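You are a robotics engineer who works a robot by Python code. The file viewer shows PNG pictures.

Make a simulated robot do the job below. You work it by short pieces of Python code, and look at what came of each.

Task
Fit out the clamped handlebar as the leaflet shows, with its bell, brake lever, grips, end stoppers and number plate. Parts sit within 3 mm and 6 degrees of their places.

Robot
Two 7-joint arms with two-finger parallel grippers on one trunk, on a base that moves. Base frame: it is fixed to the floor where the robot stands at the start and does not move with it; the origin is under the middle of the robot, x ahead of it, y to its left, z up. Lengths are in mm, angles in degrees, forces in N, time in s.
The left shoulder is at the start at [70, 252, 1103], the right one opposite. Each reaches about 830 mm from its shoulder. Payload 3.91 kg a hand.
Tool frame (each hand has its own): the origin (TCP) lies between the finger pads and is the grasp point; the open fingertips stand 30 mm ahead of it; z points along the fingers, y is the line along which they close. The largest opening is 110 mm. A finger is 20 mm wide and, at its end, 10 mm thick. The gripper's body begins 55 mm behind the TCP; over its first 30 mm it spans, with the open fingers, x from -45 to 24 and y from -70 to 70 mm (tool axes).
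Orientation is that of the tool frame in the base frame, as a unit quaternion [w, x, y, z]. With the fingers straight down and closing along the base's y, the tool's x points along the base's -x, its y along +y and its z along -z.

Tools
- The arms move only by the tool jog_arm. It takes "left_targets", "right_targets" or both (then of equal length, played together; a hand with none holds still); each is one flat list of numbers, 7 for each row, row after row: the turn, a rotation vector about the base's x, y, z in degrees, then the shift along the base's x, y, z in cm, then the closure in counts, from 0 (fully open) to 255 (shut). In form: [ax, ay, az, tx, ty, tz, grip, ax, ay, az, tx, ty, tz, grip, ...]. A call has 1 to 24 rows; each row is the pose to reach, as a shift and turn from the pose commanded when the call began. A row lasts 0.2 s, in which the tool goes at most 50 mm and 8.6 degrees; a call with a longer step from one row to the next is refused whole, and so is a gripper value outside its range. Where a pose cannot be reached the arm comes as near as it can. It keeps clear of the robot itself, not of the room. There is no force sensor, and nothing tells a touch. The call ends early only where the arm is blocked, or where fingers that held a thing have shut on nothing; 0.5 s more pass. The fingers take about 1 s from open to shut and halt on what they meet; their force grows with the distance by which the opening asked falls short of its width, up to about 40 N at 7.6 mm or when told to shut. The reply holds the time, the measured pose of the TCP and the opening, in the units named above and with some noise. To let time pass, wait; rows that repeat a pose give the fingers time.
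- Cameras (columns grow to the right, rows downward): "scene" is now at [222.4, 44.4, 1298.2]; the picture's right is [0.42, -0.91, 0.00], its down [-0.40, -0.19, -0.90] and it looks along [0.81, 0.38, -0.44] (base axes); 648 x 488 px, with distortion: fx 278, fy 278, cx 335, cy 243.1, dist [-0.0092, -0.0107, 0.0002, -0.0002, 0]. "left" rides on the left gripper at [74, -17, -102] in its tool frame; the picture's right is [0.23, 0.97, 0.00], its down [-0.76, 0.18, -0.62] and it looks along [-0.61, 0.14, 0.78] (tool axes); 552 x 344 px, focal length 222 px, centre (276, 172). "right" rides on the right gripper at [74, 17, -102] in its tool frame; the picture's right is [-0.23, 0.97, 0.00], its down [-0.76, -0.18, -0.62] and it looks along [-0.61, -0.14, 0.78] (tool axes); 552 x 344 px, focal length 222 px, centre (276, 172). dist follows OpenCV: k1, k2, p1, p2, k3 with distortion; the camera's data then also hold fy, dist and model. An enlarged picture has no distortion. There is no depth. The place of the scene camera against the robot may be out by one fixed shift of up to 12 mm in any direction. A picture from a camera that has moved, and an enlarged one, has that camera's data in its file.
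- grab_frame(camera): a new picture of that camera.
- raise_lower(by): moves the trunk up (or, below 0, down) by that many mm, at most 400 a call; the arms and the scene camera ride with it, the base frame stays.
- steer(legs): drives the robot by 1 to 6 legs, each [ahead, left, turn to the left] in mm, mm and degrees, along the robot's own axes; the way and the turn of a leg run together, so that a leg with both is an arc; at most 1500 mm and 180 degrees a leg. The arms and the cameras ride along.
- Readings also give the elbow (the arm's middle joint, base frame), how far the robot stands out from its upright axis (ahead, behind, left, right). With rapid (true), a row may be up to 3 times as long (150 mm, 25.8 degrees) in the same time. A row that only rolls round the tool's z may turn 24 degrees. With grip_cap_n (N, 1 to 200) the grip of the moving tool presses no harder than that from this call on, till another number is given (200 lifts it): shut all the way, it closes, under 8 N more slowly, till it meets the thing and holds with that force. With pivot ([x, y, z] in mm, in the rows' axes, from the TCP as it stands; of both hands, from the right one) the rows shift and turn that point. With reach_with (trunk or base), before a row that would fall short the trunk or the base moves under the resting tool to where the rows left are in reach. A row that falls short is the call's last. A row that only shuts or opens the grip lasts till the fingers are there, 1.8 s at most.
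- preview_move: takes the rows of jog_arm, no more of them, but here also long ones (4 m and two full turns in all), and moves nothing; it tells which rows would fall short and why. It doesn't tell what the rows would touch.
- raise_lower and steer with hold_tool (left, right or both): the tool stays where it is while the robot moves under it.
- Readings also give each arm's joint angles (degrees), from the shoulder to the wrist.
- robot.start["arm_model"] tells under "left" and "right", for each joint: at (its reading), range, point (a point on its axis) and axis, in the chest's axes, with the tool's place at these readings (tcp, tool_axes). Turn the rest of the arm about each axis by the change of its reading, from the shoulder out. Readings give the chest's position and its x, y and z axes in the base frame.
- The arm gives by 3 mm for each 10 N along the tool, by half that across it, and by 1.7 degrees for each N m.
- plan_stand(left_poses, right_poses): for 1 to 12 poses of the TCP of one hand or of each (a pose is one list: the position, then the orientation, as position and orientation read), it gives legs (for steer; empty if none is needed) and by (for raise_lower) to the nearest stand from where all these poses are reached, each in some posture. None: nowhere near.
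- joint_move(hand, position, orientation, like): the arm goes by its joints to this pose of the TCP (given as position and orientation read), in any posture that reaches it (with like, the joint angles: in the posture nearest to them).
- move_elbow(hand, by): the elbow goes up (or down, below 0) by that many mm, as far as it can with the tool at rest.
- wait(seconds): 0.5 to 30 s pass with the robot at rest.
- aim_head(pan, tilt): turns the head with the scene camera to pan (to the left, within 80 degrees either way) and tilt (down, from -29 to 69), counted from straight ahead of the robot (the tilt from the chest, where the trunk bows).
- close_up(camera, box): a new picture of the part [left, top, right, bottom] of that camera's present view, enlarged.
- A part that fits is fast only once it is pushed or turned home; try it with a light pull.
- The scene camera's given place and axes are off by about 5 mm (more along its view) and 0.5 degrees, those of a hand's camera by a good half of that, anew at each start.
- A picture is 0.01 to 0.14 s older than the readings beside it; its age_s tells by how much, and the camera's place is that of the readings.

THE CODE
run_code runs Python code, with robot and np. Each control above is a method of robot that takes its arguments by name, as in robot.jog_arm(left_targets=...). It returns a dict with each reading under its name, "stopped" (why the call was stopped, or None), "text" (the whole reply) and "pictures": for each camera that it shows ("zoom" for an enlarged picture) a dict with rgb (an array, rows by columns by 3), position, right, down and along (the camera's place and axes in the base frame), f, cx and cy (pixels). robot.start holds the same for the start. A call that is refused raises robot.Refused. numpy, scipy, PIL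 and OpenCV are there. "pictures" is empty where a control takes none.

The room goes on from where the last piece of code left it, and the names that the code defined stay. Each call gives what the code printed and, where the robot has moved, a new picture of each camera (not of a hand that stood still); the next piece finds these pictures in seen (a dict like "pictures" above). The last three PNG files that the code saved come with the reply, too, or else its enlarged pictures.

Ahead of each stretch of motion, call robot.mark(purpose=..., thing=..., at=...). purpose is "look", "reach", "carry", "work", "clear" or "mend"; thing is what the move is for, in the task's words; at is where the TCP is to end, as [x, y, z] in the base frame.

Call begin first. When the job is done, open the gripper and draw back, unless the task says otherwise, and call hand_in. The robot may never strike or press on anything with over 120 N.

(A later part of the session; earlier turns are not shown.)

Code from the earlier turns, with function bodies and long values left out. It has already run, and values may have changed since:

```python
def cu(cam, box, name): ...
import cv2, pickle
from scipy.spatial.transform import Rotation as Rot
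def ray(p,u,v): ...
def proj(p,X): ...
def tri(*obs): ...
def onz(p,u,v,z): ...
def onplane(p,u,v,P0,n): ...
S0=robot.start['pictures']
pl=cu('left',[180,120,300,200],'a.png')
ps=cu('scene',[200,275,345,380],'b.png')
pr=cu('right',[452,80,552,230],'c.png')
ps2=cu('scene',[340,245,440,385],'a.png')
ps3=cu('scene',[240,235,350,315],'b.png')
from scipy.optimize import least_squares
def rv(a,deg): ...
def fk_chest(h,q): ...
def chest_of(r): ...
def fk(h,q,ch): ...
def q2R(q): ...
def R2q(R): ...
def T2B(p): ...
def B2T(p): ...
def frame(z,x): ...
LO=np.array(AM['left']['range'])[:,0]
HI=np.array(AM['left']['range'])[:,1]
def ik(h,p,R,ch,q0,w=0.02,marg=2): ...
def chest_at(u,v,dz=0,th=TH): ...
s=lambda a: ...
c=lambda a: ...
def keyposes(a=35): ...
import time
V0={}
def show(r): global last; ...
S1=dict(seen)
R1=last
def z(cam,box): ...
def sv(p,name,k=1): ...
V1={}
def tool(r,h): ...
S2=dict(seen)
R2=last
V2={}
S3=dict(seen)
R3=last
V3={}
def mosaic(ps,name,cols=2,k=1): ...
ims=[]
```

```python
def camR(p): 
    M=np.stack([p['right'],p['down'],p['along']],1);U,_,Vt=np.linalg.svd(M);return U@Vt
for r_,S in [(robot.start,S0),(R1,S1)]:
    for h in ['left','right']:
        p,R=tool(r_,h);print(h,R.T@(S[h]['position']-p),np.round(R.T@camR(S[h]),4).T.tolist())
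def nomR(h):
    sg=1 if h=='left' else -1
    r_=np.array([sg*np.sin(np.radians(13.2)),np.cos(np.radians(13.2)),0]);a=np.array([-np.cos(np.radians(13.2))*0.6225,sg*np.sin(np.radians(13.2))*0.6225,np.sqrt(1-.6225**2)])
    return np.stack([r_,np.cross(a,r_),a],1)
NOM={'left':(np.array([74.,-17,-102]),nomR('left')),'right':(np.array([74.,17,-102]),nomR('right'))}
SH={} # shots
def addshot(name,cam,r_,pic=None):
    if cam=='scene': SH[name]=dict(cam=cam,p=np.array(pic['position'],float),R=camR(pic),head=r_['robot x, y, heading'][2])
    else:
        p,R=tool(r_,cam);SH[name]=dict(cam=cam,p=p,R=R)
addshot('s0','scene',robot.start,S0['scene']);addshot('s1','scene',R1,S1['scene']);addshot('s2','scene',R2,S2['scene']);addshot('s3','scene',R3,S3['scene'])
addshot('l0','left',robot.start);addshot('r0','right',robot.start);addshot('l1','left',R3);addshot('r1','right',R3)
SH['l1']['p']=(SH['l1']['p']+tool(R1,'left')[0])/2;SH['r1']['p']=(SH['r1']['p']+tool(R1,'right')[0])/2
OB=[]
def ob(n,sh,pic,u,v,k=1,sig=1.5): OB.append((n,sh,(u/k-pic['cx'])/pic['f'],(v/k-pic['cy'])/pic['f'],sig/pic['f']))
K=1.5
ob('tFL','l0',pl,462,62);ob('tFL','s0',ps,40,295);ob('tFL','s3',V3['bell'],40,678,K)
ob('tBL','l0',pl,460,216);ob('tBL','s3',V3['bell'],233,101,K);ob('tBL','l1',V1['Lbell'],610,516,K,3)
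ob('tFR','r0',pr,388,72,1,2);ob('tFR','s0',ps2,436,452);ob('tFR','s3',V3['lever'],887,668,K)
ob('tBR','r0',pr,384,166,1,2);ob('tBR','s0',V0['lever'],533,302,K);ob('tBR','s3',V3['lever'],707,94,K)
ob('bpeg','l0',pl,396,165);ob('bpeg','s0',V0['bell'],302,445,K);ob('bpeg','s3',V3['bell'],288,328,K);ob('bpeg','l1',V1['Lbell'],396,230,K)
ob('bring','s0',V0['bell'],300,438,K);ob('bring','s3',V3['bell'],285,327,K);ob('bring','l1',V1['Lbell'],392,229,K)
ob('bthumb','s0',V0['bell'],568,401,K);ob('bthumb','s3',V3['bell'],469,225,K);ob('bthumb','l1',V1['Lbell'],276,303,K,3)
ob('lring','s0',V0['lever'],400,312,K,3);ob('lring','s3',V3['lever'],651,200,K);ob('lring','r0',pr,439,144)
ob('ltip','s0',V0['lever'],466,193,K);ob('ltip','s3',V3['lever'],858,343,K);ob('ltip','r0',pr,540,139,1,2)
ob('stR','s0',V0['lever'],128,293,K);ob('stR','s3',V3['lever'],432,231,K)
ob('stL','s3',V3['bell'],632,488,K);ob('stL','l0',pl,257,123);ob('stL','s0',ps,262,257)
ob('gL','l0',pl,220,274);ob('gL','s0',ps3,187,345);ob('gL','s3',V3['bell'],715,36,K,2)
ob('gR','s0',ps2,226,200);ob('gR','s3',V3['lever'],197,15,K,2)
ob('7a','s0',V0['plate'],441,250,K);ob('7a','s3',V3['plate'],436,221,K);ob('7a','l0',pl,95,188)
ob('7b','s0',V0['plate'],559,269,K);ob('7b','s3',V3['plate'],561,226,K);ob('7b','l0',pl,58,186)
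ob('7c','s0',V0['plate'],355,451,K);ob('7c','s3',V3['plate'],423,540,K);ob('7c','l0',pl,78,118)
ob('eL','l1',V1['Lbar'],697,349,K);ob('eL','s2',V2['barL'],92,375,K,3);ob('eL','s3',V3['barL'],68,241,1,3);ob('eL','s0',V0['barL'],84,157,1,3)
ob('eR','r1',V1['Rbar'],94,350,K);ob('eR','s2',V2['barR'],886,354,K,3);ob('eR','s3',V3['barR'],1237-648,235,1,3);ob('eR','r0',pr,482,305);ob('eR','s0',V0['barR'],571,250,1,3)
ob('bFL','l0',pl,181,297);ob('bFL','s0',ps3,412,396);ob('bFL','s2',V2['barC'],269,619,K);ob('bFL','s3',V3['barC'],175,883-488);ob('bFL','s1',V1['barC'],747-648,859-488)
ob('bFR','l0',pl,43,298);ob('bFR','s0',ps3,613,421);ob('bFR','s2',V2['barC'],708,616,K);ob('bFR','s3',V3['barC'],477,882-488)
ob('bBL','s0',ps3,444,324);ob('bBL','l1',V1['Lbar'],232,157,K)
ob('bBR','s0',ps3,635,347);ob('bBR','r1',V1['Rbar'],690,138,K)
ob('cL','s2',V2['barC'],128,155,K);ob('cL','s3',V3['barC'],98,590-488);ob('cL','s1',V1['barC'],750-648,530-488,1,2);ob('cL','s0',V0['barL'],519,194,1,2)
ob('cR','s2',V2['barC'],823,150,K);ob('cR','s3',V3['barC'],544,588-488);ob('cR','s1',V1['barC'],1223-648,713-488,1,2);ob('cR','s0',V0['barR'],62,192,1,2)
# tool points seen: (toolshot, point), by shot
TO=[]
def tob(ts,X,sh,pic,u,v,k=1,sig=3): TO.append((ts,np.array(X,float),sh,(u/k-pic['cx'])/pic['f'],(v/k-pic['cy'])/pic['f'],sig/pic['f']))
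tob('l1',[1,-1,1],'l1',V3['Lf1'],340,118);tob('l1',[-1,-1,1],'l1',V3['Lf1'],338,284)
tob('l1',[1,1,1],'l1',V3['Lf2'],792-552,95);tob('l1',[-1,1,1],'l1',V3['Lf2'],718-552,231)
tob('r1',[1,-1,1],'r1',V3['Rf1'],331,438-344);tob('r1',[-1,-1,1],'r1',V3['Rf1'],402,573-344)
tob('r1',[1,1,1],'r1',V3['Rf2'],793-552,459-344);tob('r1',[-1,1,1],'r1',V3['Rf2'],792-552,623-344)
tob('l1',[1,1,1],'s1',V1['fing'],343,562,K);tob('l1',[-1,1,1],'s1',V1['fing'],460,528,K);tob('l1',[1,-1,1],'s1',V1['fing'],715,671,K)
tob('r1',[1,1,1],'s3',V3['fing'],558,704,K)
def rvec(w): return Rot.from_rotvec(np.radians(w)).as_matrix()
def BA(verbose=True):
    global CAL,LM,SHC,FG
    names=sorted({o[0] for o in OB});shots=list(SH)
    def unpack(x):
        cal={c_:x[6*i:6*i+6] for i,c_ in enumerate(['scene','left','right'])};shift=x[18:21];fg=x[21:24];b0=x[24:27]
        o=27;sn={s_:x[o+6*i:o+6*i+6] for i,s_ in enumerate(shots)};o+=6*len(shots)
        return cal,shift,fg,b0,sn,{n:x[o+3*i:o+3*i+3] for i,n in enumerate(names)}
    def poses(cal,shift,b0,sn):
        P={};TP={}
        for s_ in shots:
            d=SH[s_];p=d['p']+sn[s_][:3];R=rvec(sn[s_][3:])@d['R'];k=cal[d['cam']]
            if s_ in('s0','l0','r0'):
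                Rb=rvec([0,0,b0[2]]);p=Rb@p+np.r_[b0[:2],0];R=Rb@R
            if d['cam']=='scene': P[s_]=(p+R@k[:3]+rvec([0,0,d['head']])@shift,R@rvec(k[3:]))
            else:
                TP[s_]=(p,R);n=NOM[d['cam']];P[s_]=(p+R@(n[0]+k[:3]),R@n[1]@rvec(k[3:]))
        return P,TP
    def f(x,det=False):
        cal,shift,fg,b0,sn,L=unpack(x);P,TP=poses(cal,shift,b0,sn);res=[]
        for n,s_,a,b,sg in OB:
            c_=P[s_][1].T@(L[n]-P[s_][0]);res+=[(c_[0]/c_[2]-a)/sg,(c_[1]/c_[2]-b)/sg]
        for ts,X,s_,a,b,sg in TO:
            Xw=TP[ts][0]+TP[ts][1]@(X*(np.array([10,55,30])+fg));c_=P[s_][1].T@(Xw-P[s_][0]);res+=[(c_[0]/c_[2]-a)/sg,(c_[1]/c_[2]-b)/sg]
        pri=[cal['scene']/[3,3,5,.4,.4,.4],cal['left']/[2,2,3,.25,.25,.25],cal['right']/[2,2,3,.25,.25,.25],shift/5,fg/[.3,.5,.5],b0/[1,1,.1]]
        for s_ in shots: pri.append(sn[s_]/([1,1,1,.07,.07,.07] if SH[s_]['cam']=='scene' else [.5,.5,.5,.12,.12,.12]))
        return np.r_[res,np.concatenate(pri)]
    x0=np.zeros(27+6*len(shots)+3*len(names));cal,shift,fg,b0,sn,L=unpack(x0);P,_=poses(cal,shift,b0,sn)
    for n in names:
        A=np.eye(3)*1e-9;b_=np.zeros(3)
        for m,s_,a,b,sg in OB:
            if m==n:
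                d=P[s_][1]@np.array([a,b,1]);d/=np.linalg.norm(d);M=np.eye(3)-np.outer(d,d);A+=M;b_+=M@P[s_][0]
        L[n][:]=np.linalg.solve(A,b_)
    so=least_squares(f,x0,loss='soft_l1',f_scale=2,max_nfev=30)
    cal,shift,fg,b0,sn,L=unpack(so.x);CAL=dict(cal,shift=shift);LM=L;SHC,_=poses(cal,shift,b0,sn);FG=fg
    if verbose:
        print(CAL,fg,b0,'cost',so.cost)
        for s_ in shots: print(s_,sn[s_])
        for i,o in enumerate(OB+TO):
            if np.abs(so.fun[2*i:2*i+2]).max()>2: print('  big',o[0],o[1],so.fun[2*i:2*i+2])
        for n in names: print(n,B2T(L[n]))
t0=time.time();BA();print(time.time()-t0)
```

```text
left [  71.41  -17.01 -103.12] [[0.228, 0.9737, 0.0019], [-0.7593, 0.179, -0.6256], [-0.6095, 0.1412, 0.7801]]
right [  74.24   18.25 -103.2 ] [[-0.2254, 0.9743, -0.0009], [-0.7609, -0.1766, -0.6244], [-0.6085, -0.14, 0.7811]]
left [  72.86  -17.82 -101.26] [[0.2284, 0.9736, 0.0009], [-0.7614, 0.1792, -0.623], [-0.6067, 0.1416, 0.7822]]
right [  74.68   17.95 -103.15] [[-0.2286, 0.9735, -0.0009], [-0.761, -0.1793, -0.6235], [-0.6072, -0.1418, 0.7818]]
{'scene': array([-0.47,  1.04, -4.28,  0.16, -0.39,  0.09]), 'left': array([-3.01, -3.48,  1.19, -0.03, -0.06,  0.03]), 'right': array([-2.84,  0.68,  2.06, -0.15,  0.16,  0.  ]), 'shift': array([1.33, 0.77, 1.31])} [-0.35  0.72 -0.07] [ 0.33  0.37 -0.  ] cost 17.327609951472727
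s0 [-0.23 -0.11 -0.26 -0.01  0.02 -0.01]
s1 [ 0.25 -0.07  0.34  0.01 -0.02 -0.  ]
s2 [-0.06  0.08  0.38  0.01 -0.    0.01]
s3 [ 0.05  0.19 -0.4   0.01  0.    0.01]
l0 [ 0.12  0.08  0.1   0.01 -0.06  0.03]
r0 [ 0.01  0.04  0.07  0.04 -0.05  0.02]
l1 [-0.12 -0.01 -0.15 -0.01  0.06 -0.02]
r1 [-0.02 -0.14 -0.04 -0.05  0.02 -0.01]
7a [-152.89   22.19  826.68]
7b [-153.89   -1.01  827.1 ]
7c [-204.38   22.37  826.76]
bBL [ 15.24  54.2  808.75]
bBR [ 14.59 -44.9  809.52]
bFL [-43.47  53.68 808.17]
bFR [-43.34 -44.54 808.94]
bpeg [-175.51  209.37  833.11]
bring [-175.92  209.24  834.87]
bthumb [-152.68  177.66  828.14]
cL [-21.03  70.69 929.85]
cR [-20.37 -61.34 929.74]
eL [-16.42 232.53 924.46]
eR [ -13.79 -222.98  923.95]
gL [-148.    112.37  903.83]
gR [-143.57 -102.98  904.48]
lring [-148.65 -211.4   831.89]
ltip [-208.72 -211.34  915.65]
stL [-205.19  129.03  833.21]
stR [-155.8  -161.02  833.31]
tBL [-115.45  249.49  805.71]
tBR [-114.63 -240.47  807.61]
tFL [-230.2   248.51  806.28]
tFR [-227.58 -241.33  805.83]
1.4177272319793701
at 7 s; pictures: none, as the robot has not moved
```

```python
mid=(LM['eL']+LM['eR'])/2;d=LM['eL']-LM['eR'];print(mid,np.degrees(np.arctan2(-d[0],d[1])))
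TH=13.35;RT=rv([0,0,1],TH);OT=np.r_[mid[:2],0]
def setpose(pic,p,R):
    q=dict(pic);q['position']=p;q['right'],q['down'],q['along']=R[:,0],R[:,1],R[:,2];return q
def toT(pic):  # picture with its pose in the bar's frame
    return setpose(pic,B2T(pic['position']),RT.T@camR(pic))
def fixs(pic,sh): return toT(setpose(pic,*SHC[sh]))
def fix(pic,cam,r_=None):
    r_=r_ or last;k=CAL[cam]
    if cam=='scene':
        R=camR(pic);return toT(setpose(pic,pic['position']+R@k[:3]+rvec([0,0,13])@CAL['shift'],R@rvec(k[3:])))
    p,R=tool(r_,cam);n=NOM[cam];return toT(setpose(pic,p+R@(n[0]+k[:3]),R@n[1]@rvec(k[3:])))
for n in LM: print(n,B2T(LM[n]))
sv(V3['lf'],'a.png',2);sv(V3['p6'],'b.png',1.5);sv(V3['p78'],'c.png',2)
```

```text
[799.21 337.24 924.2 ] 13.390434992493182
7a [-137.7    18.11  826.68]
7b [-138.81   -5.08  827.1 ]
7c [-189.18   18.55  826.76]
bBL [ 30.59  49.27 808.75]
bBR [ 29.45 -49.83 809.52]
bFL [-28.12  49.05 808.17]
bFR [-28.49 -49.17 808.94]
bpeg [-159.37  205.41  833.11]
bring [-159.78  205.27  834.87]
bthumb [-136.7   173.58  828.14]
cL [ -5.59  65.94 929.85]
cR [ -5.6  -66.09 929.74]
eL [ -0.16 227.76 924.46]
eR [   0.16 -227.76  923.95]
gL [-132.35  108.27  903.83]
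gR [-129.01 -107.11  904.48]
lring [-134.63 -215.49  831.89]
ltip [-194.71 -215.13  915.65]
stL [-189.46  125.22  833.21]
stR [-141.53 -165.08  833.31]
tBL [-99.11 245.22 805.71]
tBR [-100.76 -244.73  807.61]
tFL [-213.86  244.82  806.28]
tFR [-213.72 -245.03  805.83]
at 7 s; pictures: a.png, b.png, c.png
```

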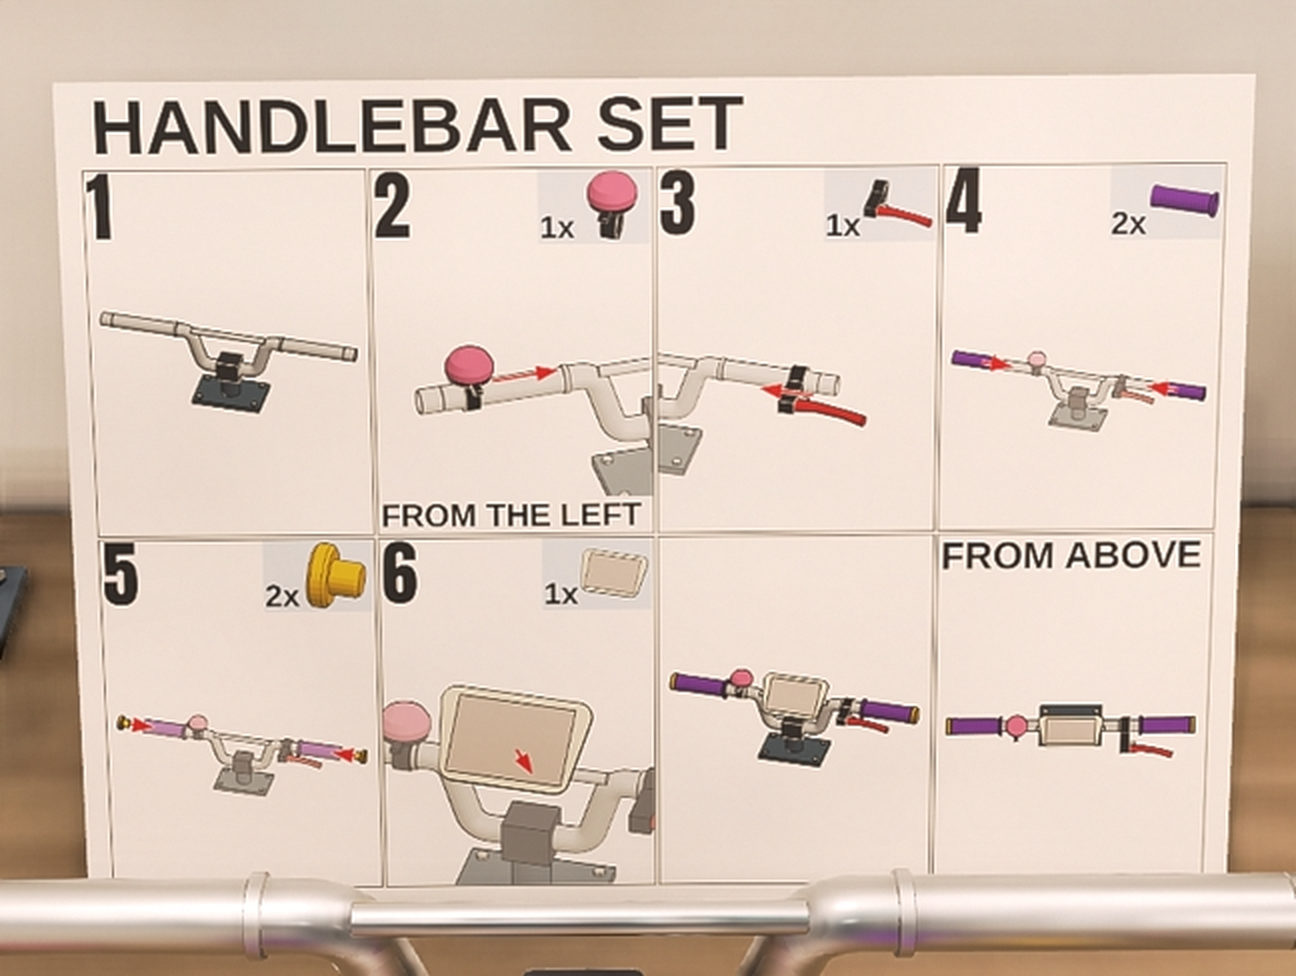

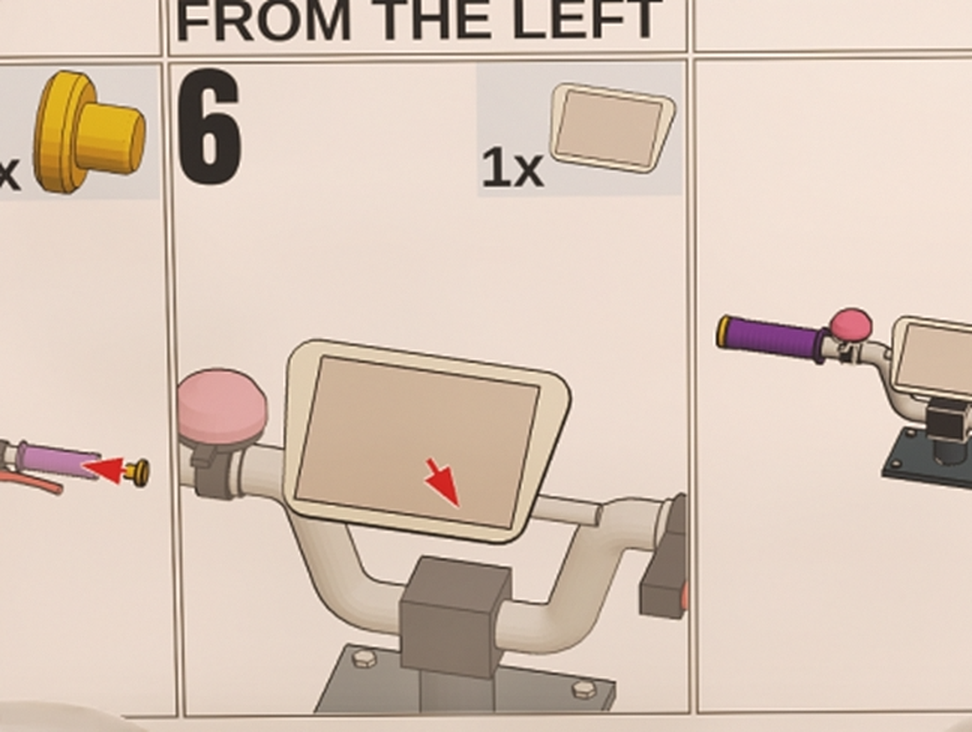

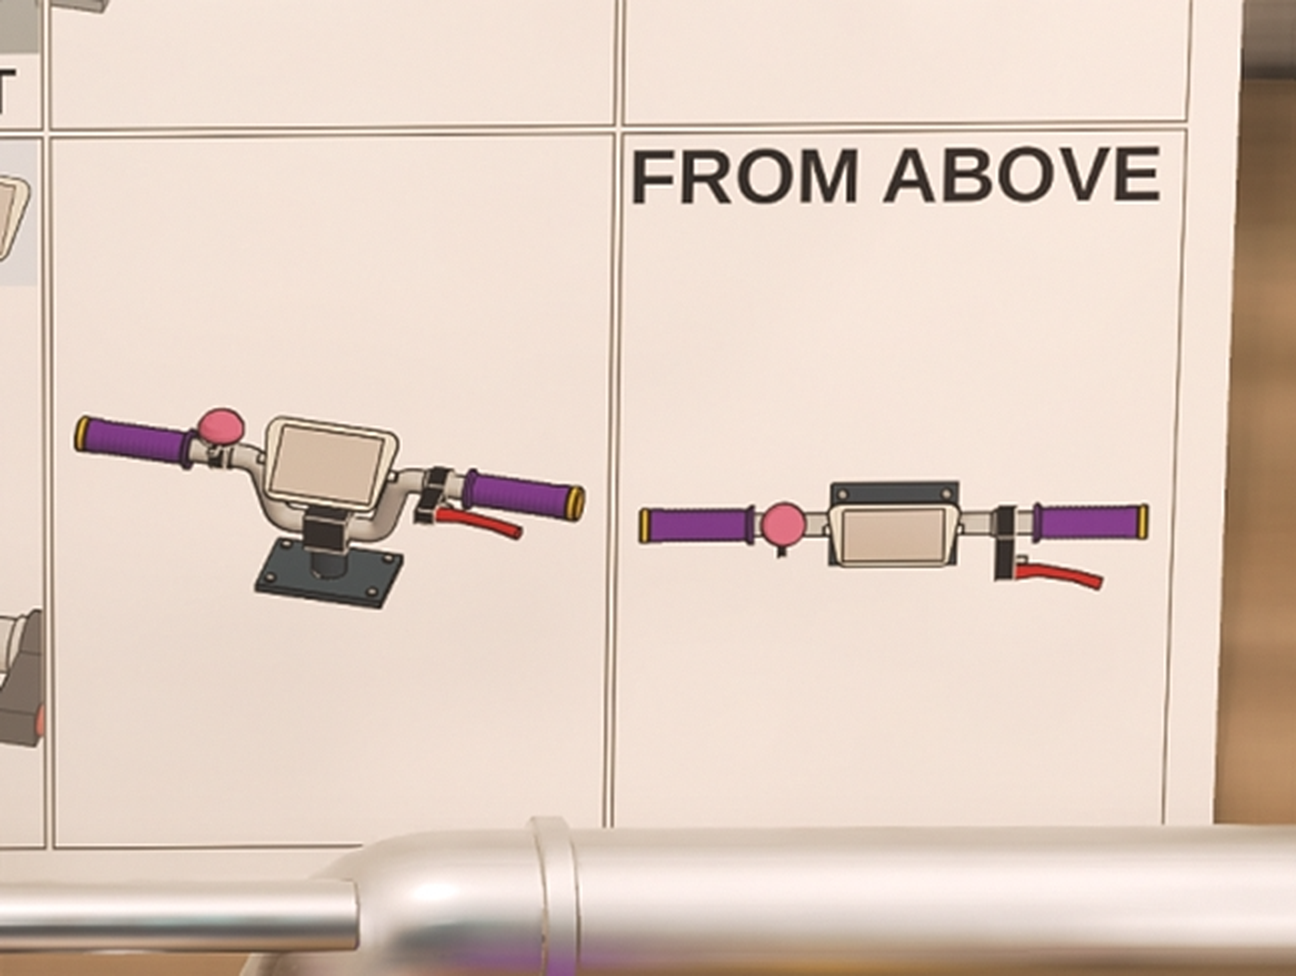

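```python
A=fixs(V3['lf'],'s3');B=fixs(V1['lf'],'s1')
P0=dict(V0['p23']);P0.update(f=1160.2,cx=250.6,cy=288.1);C0=fixs(P0,'s0')
pts={}
for n,a,b,c_ in [('TL',(53,83),(164,40),(68,43)),('TR',(1256,74),(1157,244),(605,70)),('ML',(98,539),(119,351),(55,241)),('MR',(1214,529),(1058,625),(577,280)),('M2',(656,534),(532,470),(305,260))]:
    X,e=tri((A,a[0]/2,a[1]/2),(B,b[0]/2,b[1]/2),(C0,*c_));pts[n]=X;print(n,X,e)
X,e=tri((fixs(V2['barC'],'s2'),480/1.5,186/1.5),(C0,222,441));print(X,e)
Pm=np.array(list(pts.values()));LP0=Pm.mean(0);Ln=np.linalg.svd(Pm-LP0)[2][2];Ln*=np.sign(Ln[2]);print(Ln)
ex=pts['TR']-pts['TL'];ex-=Ln*(ex@Ln);ex/=np.linalg.norm(ex);ey=np.cross(ex,Ln);ey*=-np.sign(ey[2]);LO0=pts['TL']-Ln*((pts['TL']-LP0)@Ln)
def rect(pic,O,ex,ey,x0,y0,w,h,k):
    xs=x0+(np.arange(int(w*k))+.5)/k;ys=y0+(np.arange(int(h*k))+.5)/k
    G=O+xs[None,:,None]*ex+ys[:,None,None]*ey
    uv=proj(pic,G.reshape(-1,3)).reshape(len(ys),len(xs),2).astype(np.float32)-.5
    return cv2.remap(pic['rgb'],uv[...,0],uv[...,1],cv2.INTER_CUBIC)
V3['p7']=z('scene',[335,262,387,301]);V3['p8']=z('scene',[373,267,425,306]);V3['p3']=z('scene',[330,220,382,259])
im7=rect(fixs(V1['p7'],'s1'),LO0,ex,ey,205,195,110,65,10);sv(im7,'a.png')
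im8=rect(fixs(V1['p8'],'s1'),LO0,ex,ey,305,205,110,55,10);sv(im8,'b.png')
im6=rect(fixs(V1['p6'],'s1'),LO0,ex,ey,105,200,110,95,10);sv(im6,'c.png')
```

```text
TL [ 251.05  185.19 1063.65] [0.5, 0.5, 0.2]
TR [ 252.3  -236.22 1063.48] [0.2, 0.6, 0.4]
ML [163.14 174.25 927.52] [0.7, 0.3, 0.6]
MR [ 167.19 -226.33  927.5 ] [1.1, 0.9, 2.0]
M2 [166.42 -25.4  926.78] [0.4, 0.6, 0.6]
[ 71.91   9.69 825.58] [10.5, 10.5]
[-0.85 -0.01  0.53]
at 7 s; pictures: a.png, b.png, c.png
```

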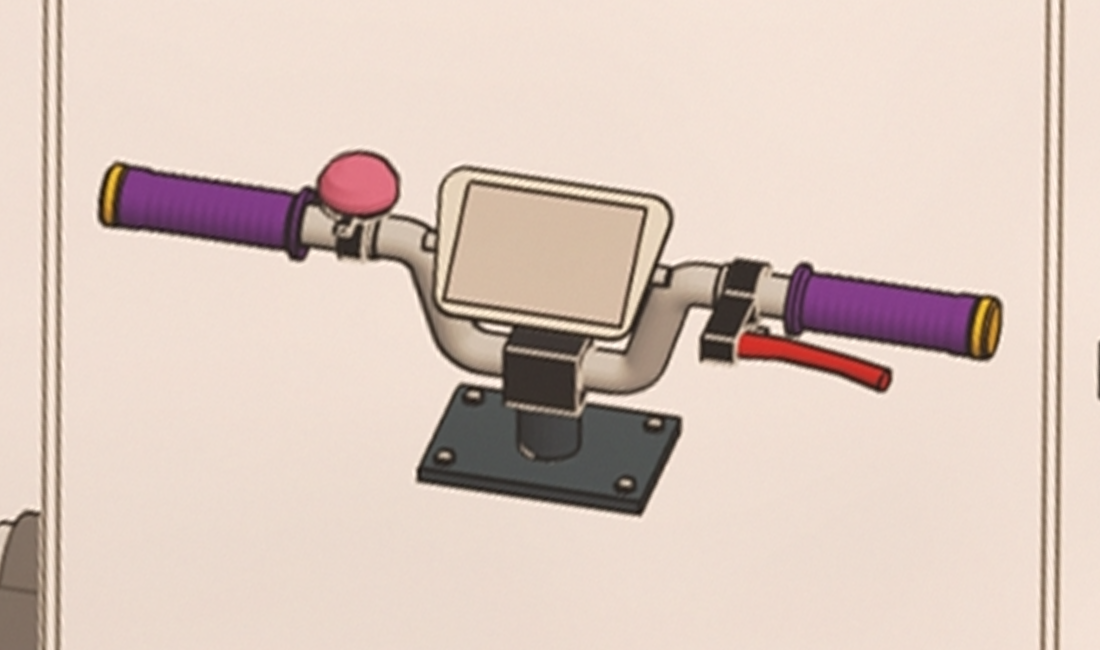

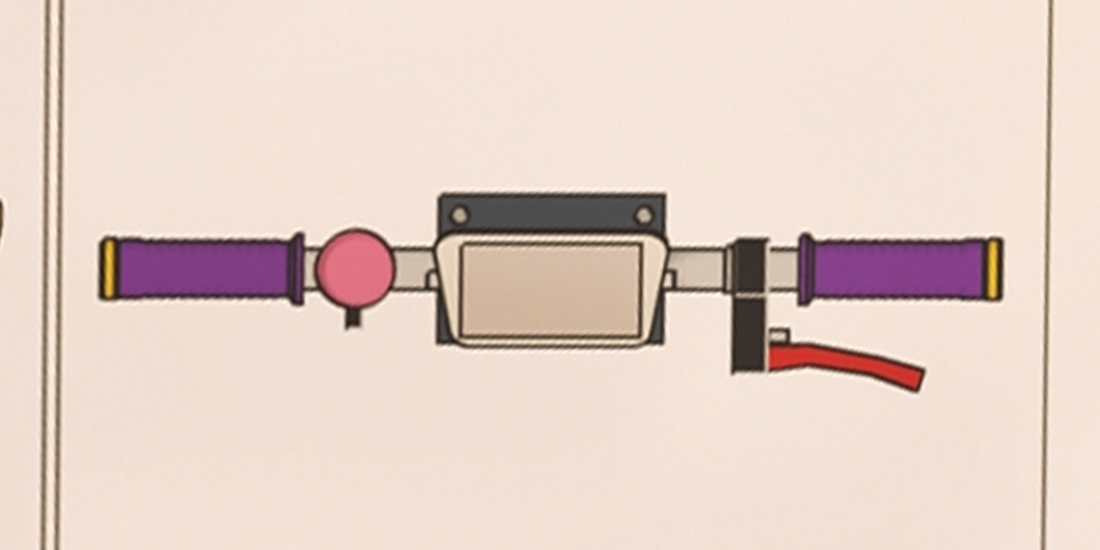

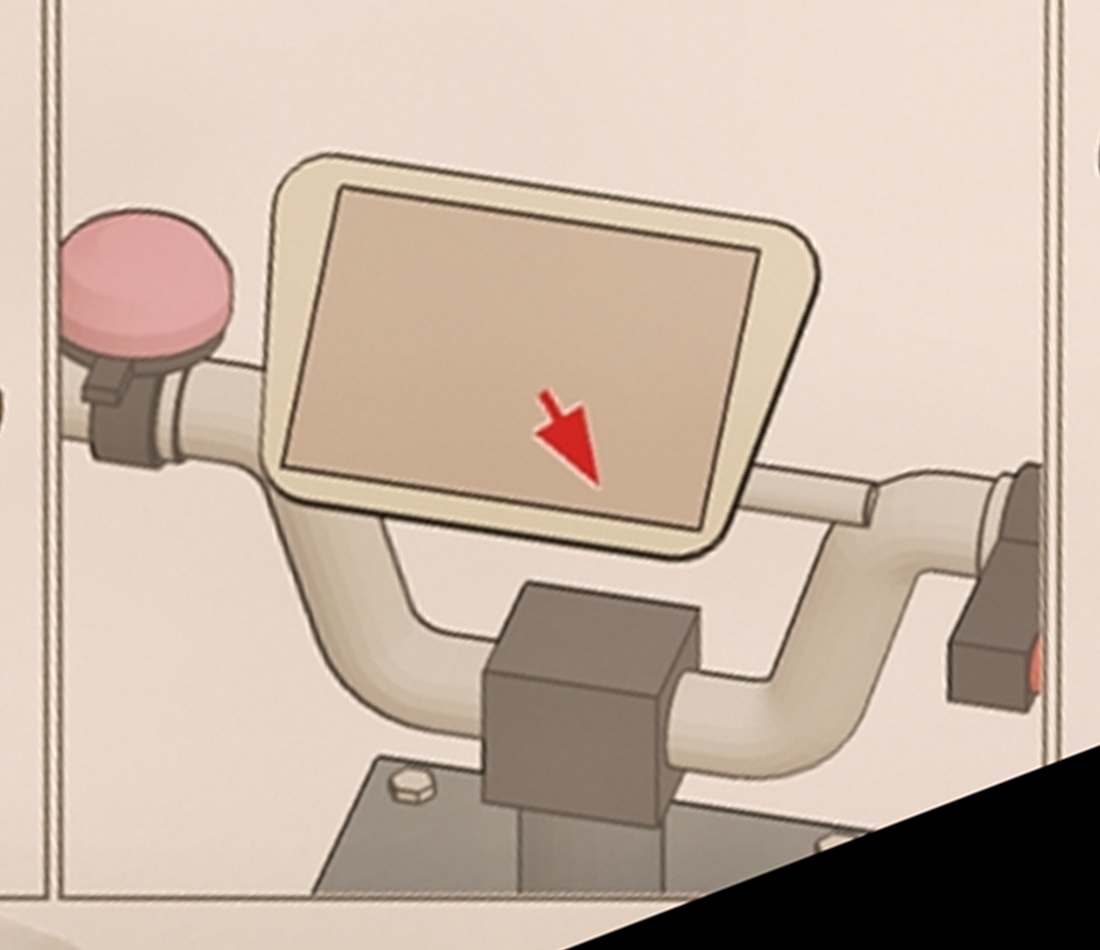

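```python
from scipy.ndimage import map_coordinates, gaussian_filter
def basis(n):
    n=np.array(n,float);n/=np.linalg.norm(n);a=np.array([1.,0,0]) if abs(n[0])<.9 else np.array([0,0,1.])
    a=a-n*(a@n);a/=np.linalg.norm(a);return a,np.cross(n,a),n
def circ(C,n,r,a0=0,a1=360,N=73):
    a,b,n=basis(n);t=np.radians(np.linspace(a0,a1,N));return np.array(C,float)+r*(np.cos(t)[:,None]*a+np.sin(t)[:,None]*b)
def draw(pic,curves,k=1.5,col=(0,255,0)):
    im=cv2.resize(pic['rgb'],None,fx=k,fy=k,interpolation=cv2.INTER_CUBIC)
    for cu_ in curves:
        pts=np.clip(proj(pic,cu_)*k-.5,-5000,5000)
        cv2.polylines(im,[np.round(pts*16).astype(np.int32)],False,col,1,cv2.LINE_AA,4)
    return im
def box(C,R,hs):
    C=np.array(C,float);E=[]
    for i in range(3):
        for a in(-1,1):
            for b in(-1,1):
                e=np.zeros((2,3));e[:,i]=[-1,1];e[:,(i+1)%3]=a;e[:,(i+2)%3]=b;E.append(C+(e*hs)@R.T)
    return E
Z=np.array([0,0,1.]);U=np.array([1.,0,0]);Vv=np.array([0,1.,0])
def bellm(C,R):  # R cols: dome dir, side, ring axis(outward)
    C=np.array(C,float)
    return [circ(C+7*R[:,2],R[:,2],15.3),circ(C-7*R[:,2],R[:,2],15.3),circ(C+20.5*R[:,0],R[:,0],19),circ(C+26.5*R[:,0],R[:,0],21)]
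Cb=np.array([-159.8,205.3,827.9])
m=bellm(Cb,np.eye(3))+[circ([-159.5,205.4,806.3],Z,14)]
mosaic([draw(fixs(V0['bell'],'s0'),m,1),draw(fixs(V3['bell2'],'s3'),m,1),draw(fixs(V1['Lbell'],'l1'),m,1.17),draw(fixs(V1['bell'],'s1'),m,1)],'a.png')
# camera housing in tool frame
p,R=tool(R1,'left');G=setpose(V1['grip'],*SHC['s1'])
n_=NOM['left'];Cc=p+R@(n_[0]+CAL['left'][:3]);Rc=R@n_[1]
sv(draw(G,box(Cc-Rc[:,2]*12,Rc,np.array([21,21,11.5]))+box(p+R@[0,0,-75],R,np.array([24,57,20]))+[circ(p+R@[0,0,-125],R[:,2],38)]),'b.png')
CMD={h:(B2T(tool(R3,h)[0]),RT.T@tool(R3,h)[1]) for h in['left','right']};OPEN={'left':110.,'right':110.}
print(CMD)
def meas(h,r_=None):
    p,R=tool(r_ or last,h);return B2T(p),RT.T@R
def cnt(o): return float(np.clip(round(255*(1-o/110.)),0,255))
def plan(h,wps,v=40,w=7.5,blend=0.12,n=None,gspan=(0,1)):
    P=[CMD[h][0]]+[np.array(x[0],float) for x in wps];Rs=[CMD[h][1]]
    for x in wps: Rs.append(Rs[-1] if x[1] is None else x[1])
    O=[OPEN[h]]
    for x in wps: O.append(O[-1] if len(x)<3 or x[2] is None else x[2])
    dr=[Rot.from_matrix(Rs[i+1]@Rs[i].T).as_rotvec() for i in range(len(wps))]
    L=[max(np.linalg.norm(P[i+1]-P[i])/(wps[i][3] if len(wps[i])>3 else v),np.degrees(np.linalg.norm(dr[i]))/w,1e-3) for i in range(len(wps))]
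    cs=np.r_[0,np.cumsum(L)];T=cs[-1]
    N=n or (int(np.ceil(T+1.6)) if T>1.5 else int(np.ceil(T)))
    wt=np.ones(N)
    if N>=4: wt[0]=wt[-1]=.4;wt[1]=wt[-2]=.8
    ts=np.cumsum(wt)/wt.sum()*T;out=[]
    def at(t):
        i=min(max(np.searchsorted(cs,t)-1,0),len(L)-1);f=(t-cs[i])/L[i]
        return P[i]+f*(P[i+1]-P[i]),Rot.from_rotvec(dr[i]*f).as_matrix()@Rs[i],O[i]+f*(O[i+1]-O[i])
    for t in ts:
        b=min(blend*10,t,T-t);ss=[at(x) for x in np.linspace(t-b,t+b,9)]
        out.append((np.mean([x[0] for x in ss],0),Rot.from_matrix([x[1] for x in ss]).mean().as_matrix(),at(t)[2]))
    return out
def rows(h,tr):
    p0,R0=CMD[h];o=[]
    for p,R,g in tr: o+=list(RT@np.degrees(Rot.from_matrix(R@R0.T).as_rotvec()))+list(RT@(p-p0)/10)+[cnt(g)]
    return [float(x) for x in o]
def prev(h,tr):
    if len(tr)>24: tr=[tr[int(round(i))] for i in np.linspace(0,len(tr)-1,24)]
    print(robot.preview_move(**{h+'_targets':rows(h,tr)})['text'])
def stat(h):
    p,R=meas(h);print(h,'t',last['t'],'at',p,'dev',p-CMD[h][0],'rot',np.degrees(Rot.from_matrix(R@CMD[h][1].T).as_rotvec()),'open',last[h+'_opening'],'q',last[h+'_joint angles'],'elbow',np.round(B2T(last[h+'_elbow'])),'chest',last['chest position'])
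def run(trs,**kw):
    global last
    N=max(len(t) for t in trs.values());trs={h:t+[t[-1]]*(N-len(t)) for h,t in trs.items()}
    nch=int(np.ceil(N/24));ed=np.linspace(0,N,nch+1).round().astype(int)
    for a,b in zip(ed[:-1],ed[1:]):
        last=robot.jog_arm(**{h+'_targets':rows(h,t[a:b]) for h,t in trs.items()},**kw)
        for h,t in trs.items(): CMD[h]=(t[b-1][0],t[b-1][1]);OPEN[h]=t[b-1][2]
        if last['stopped']:
            print('STOPPED',last['stopped']);print(last['text']);break
    for h in trs: stat(h)
    return not last['stopped']
def go(h,wps,v=40,w=7.5,blend=.12,**kw): return run({h:plan(h,wps,v,w,blend)},**kw)
def mark(pu,th,p): robot.mark(purpose=pu,thing=th,at=[float(x) for x in T2B(p)])
aB=33;Rbp=frame([-s(aB),0,-c(aB)],[-1,0,0]);gB=np.array([-2,0,22.5])
pB=Cb-Rbp@gB;print(pB)
Rput=np.array([[0,1,0],[0,0,1],[1,0,0.]])  # u->z, v->u, z->v
Rbo=Rput@Rbp
tr=plan('left',[(pB+[0,0,150],Rbp,56),(pB+[0,0,60],Rbp,56)]);print(len(tr));prev('left',tr)
prev('left',[(pB+[0,0,150],Rbp,56),(pB,Rbp,56),(pB+[0,0,50],Rbp,56),(np.array([0,255,924])-Rbo@gB,Rbo,56),(np.array([0,102,924])-Rbo@gB,Rbo,56)])
```

```text
{'left': (array([-190.81,  453.68, 1303.8 ]), array([[-1.  ,  0.01, -0.  ],
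       [ 0.01,  1.  ,  0.  ],
       [ 0.  ,  0.  , -1.  ]])), 'right': (array([-107.34, -358.75, 1246.1 ]), array([[-1.  ,  0.01,  0.  ],
       [ 0.01,  1.  ,  0.  ],
       [ 0.  ,  0.  , -1.  ]]))}
[-149.22  205.3   847.86]
14
every row is in reach
left hand would fall short: row 2, 4, 5 (row 2: joint 1, 2 at its end (1 is at the shoulder); short by 40.0 mm and 0.0 degrees; another posture of the arm reaches the last pose; with reach_with the robot looks for a place from which the rows are in reach)
at 7 s; pictures: scene, a.png, b.png
```

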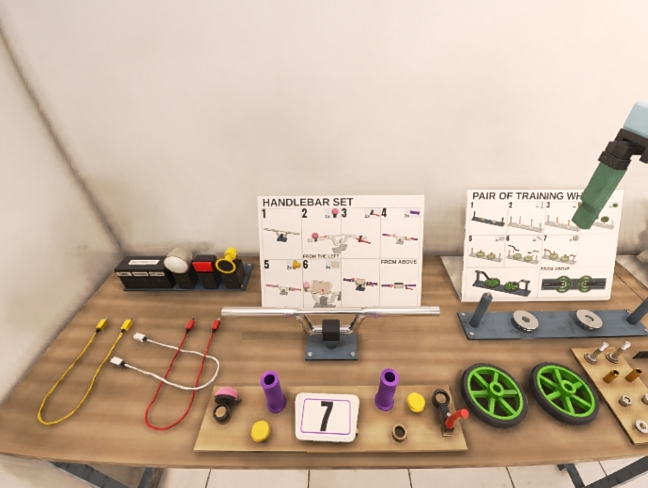

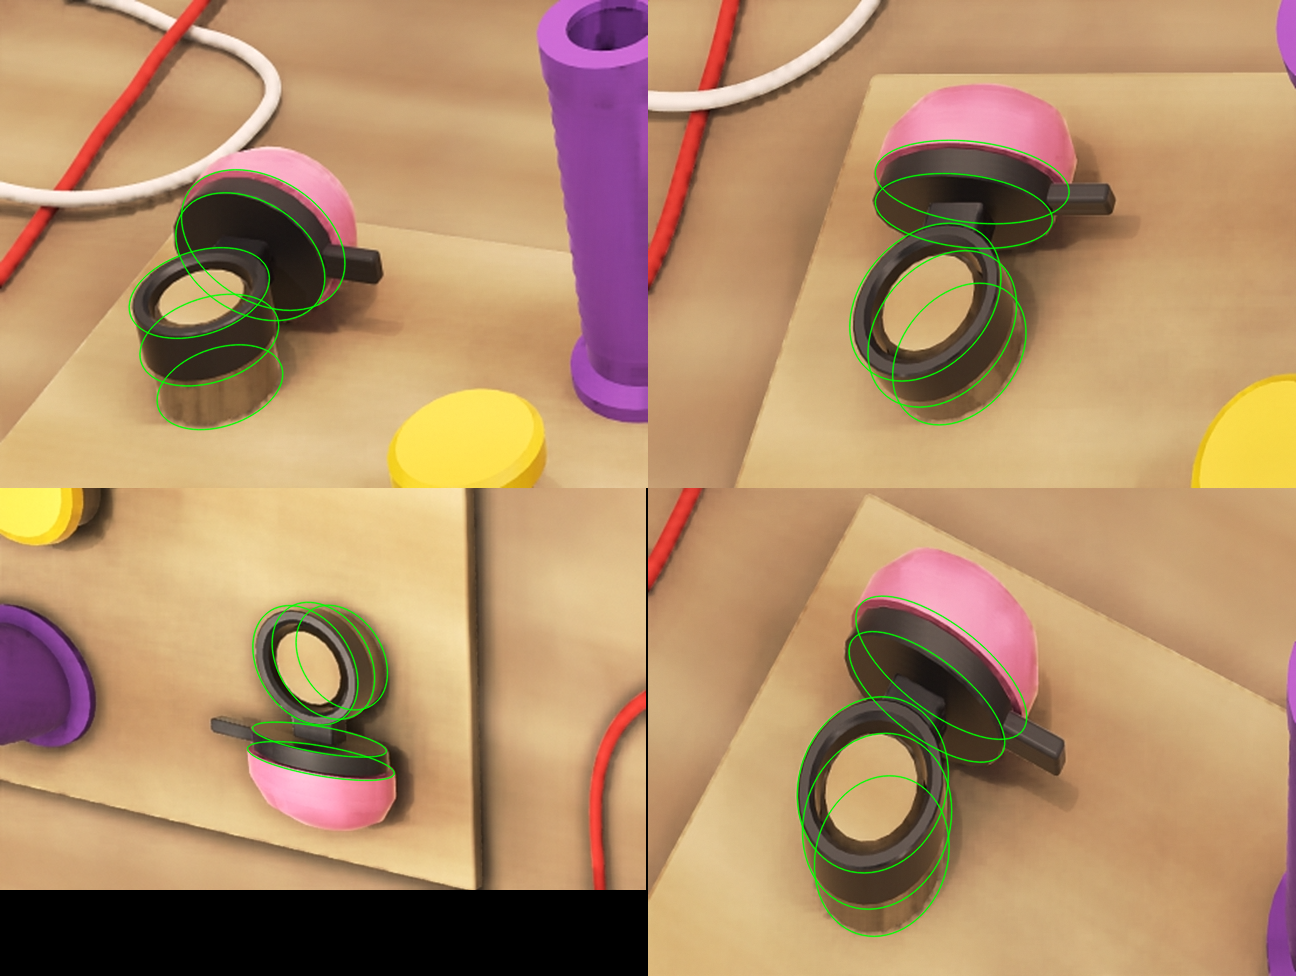

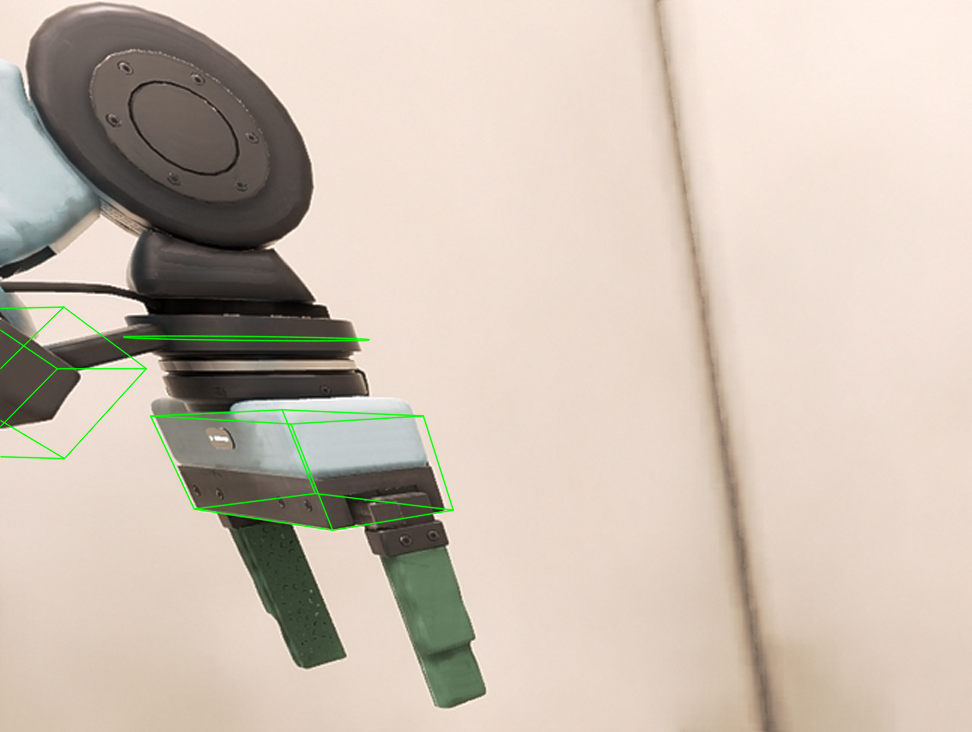

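```python
def chT(r_=None):
    c_,C=chest_of(r_ or last);return B2T(c_),RT.T@C
ch=chT()
def ikm(h,p,R,q0,ch=None):
    ch=ch or chT();mid=(LO+HI)/2;half=(HI-LO)/2
    def f(q):
        pp,RR,_=fk(h,q,ch)
        return np.r_[pp-p,Rot.from_matrix(RR@R.T).as_rotvec()*300,3*((q-mid)/half)**5,0.004*(q-q0)]
    so=least_squares(f,np.clip(q0,LO+1,HI-1),bounds=(LO,HI),max_nfev=200)
    return so.x,np.linalg.norm(so.fun[:6])
q=np.array([60,50,-50,85,90,-105,46.])
for n,p,R in [('pre',pB+[0,0,90],Rbp),('pick',pB,Rbp),('on',np.array([0,255,924])-Rbo@gB,Rbo),('home',np.array([0,102,924])-Rbo@gB,Rbo)]:
    q,e=ikm('left',p,R,q);print(n,np.round(q),round(e,2),np.round(fk('left',q,ch)[2][3]))
for q2 in [30,45,60,75,90]:
    def f(x):
        q=np.r_[x[0],q2,x[1:]];pp,RR,_=fk('left',q,ch);return np.r_[pp-pB-[0,0,90],Rot.from_matrix(RR@Rbp.T).as_rotvec()*300]
    so=least_squares(f,[70,-50,85,90,-105,46.]);q=np.r_[so.x[0],q2,so.x[1:]];print(np.round(q),round(so.cost,2),np.round(fk('left',q,ch)[2][3]))
print(fk('left',q,ch)[2])
```

```text
pre [ 106.   41. -108.   97.  114.  -91.   53.] 0.01 [-228.  434. 1196.]
pick [  93.   38. -105.   89.  105.  -87.   49.] 0.01 [-227.  419. 1136.]
on [ 63.  46. -42.  68. 115. -81. -85.] 0.01 [-307.  464. 1056.]
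home [ 62.  34. -44.  80. 103. -70. -68.] 0.0 [-281.  407. 1022.]
[  60.   30.  -41.   97.   80. -132.   58.] 0.0 [-279.  387. 1009.]
[ 93.  45. -90. 100. 106. -99.  57.] 82.19 [-249.  452. 1150.]
[ 94.  60. -90. 113. 105. -92.  55.] 3725.89 [-310.  512. 1167.]
[ 94.  75. -90. 125. 104. -86.  52.] 12220.3 [-385.  553. 1185.]
[-128.   90.  132.  135.  102.  -81.   47.] 24359.45 [-467.  572. 1206.]
[[-499.48  169.84 1212.77]
 [-498.95  239.84 1212.77]
 [-498.16  339.72 1212.75]
 [-467.27  572.39 1205.56]
 [-379.66  523.08 1184.09]
 [-237.84  373.71 1148.97]
 [-252.45  359.81 1097.76]]
at 7 s; pictures: none, as the robot has not moved
```

```python
def jpath(h,q1):
    q0=np.array(last[h+'_joint angles']);ch=chT();out=[]
    for f in np.linspace(0,1,9):
        p,R,pts=fk(h,q0+f*(q1-q0),ch);print(np.round(p),'wrist',np.round(pts[5]),'elbow',np.round(pts[3]));out.append((p,pts[5],pts[3]))
    return np.array(out)
def jmove(h,p,R,like):
    global last
    last=robot.joint_move(hand=h,position=[float(x) for x in T2B(p)],orientation=R2q(RT@R),like=[float(x) for x in like])
    CMD[h]=(np.array(p,float),R)
    if last['stopped']: print('STOPPED',last['stopped'])
    stat(h)
q,e=ikm('left',pB+[0,0,90],Rbp,np.array([100,41,-100,97,110,-95,53.]))
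o=jpath('left',q)
if o[:,:,1].max()<590 and o[:,0,2].min()>925 and o[:,0,0].max()<50:
    mark('reach','bell',pB)
    jmove('left',pB+[0,0,90],Rbp,q)
```

```text
[-192.  453. 1303.] wrist [-192.  453. 1493.] elbow [-479.  516. 1399.]
[-204.  497. 1239.] wrist [-201.  530. 1426.] elbow [-498.  548. 1342.]
[-203.  504. 1164.] wrist [-193.  569. 1342.] elbow [-496.  567. 1281.]
[-190.  475. 1092.] wrist [-166.  565. 1258.] elbow [-472.  573. 1224.]
[-170.  419. 1034.] wrist [-126.  521. 1188.] elbow [-431.  565. 1179.]
[-154.  349.  994.] wrist [ -86.  449. 1141.] elbow [-379.  546. 1153.]
[-147.  281.  968.] wrist [ -57.  361. 1115.] elbow [-322.  516. 1148.]
[-148.  230.  950.] wrist [ -45.  275. 1103.] elbow [-270.  478. 1163.]
[-149.  205.  938.] wrist [ -46.  205. 1097.] elbow [-227.  434. 1198.]
left t 11.7 at [-147.7   206.14  937.8 ] dev [ 1.52  0.84 -0.06] rot [-0.06 -0.14 -0.16] open 109.9 q [103.6, 41.6, -104.4, 97.5, 111.9, -92.4, 54.0] elbow [-230.  436. 1189.] chest [296.1, 205.4, 1219.1]
at 12 s; pictures: scene, left
```

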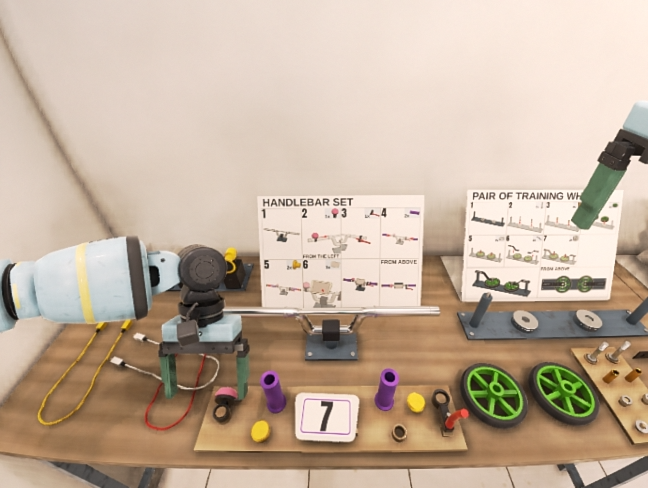

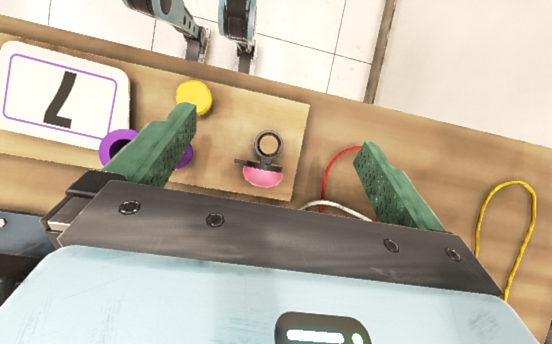

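```python
R4=last;S4=dict(seen);V4={}
V4['bell']=z('left',[210,122,320,191]);V4['st']=z('left',[110,60,240,141]);V4['plate']=z('left',[0,35,200,160]);V4['tray']=z('left',[190,95,366,205])
V4['hand']=z('scene',[140,315,260,405])
print(CAL)
mosaic([draw(fix(V4['bell'],'left'),bellm(Cb,np.eye(3)),1),V4['st'],V4['plate'],V4['tray']],'a.png')
def fingm(h,o=None,r_=None):
    p,R=meas(h,r_);o=o or (r_ or last)[h+'_opening']
    return [p+np.array([[9.7,y,-30],[9.7,y,30],[-9.7,y,30],[-9.7,y,-30]])@R.T for y in(o/2+.7,-o/2-.7)]
sv(draw(fix(V4['hand'],'scene'),fingm('left')),'b.png')
sv(V4['bell'],'c.png',2)
```

```text
{'scene': array([-0.47,  1.04, -4.28,  0.16, -0.39,  0.09]), 'left': array([-3.01, -3.48,  1.19, -0.03, -0.06,  0.03]), 'right': array([-2.84,  0.68,  2.06, -0.15,  0.16,  0.  ]), 'shift': array([1.33, 0.77, 1.31])}
at 12 s; pictures: a.png, b.png, c.png
```

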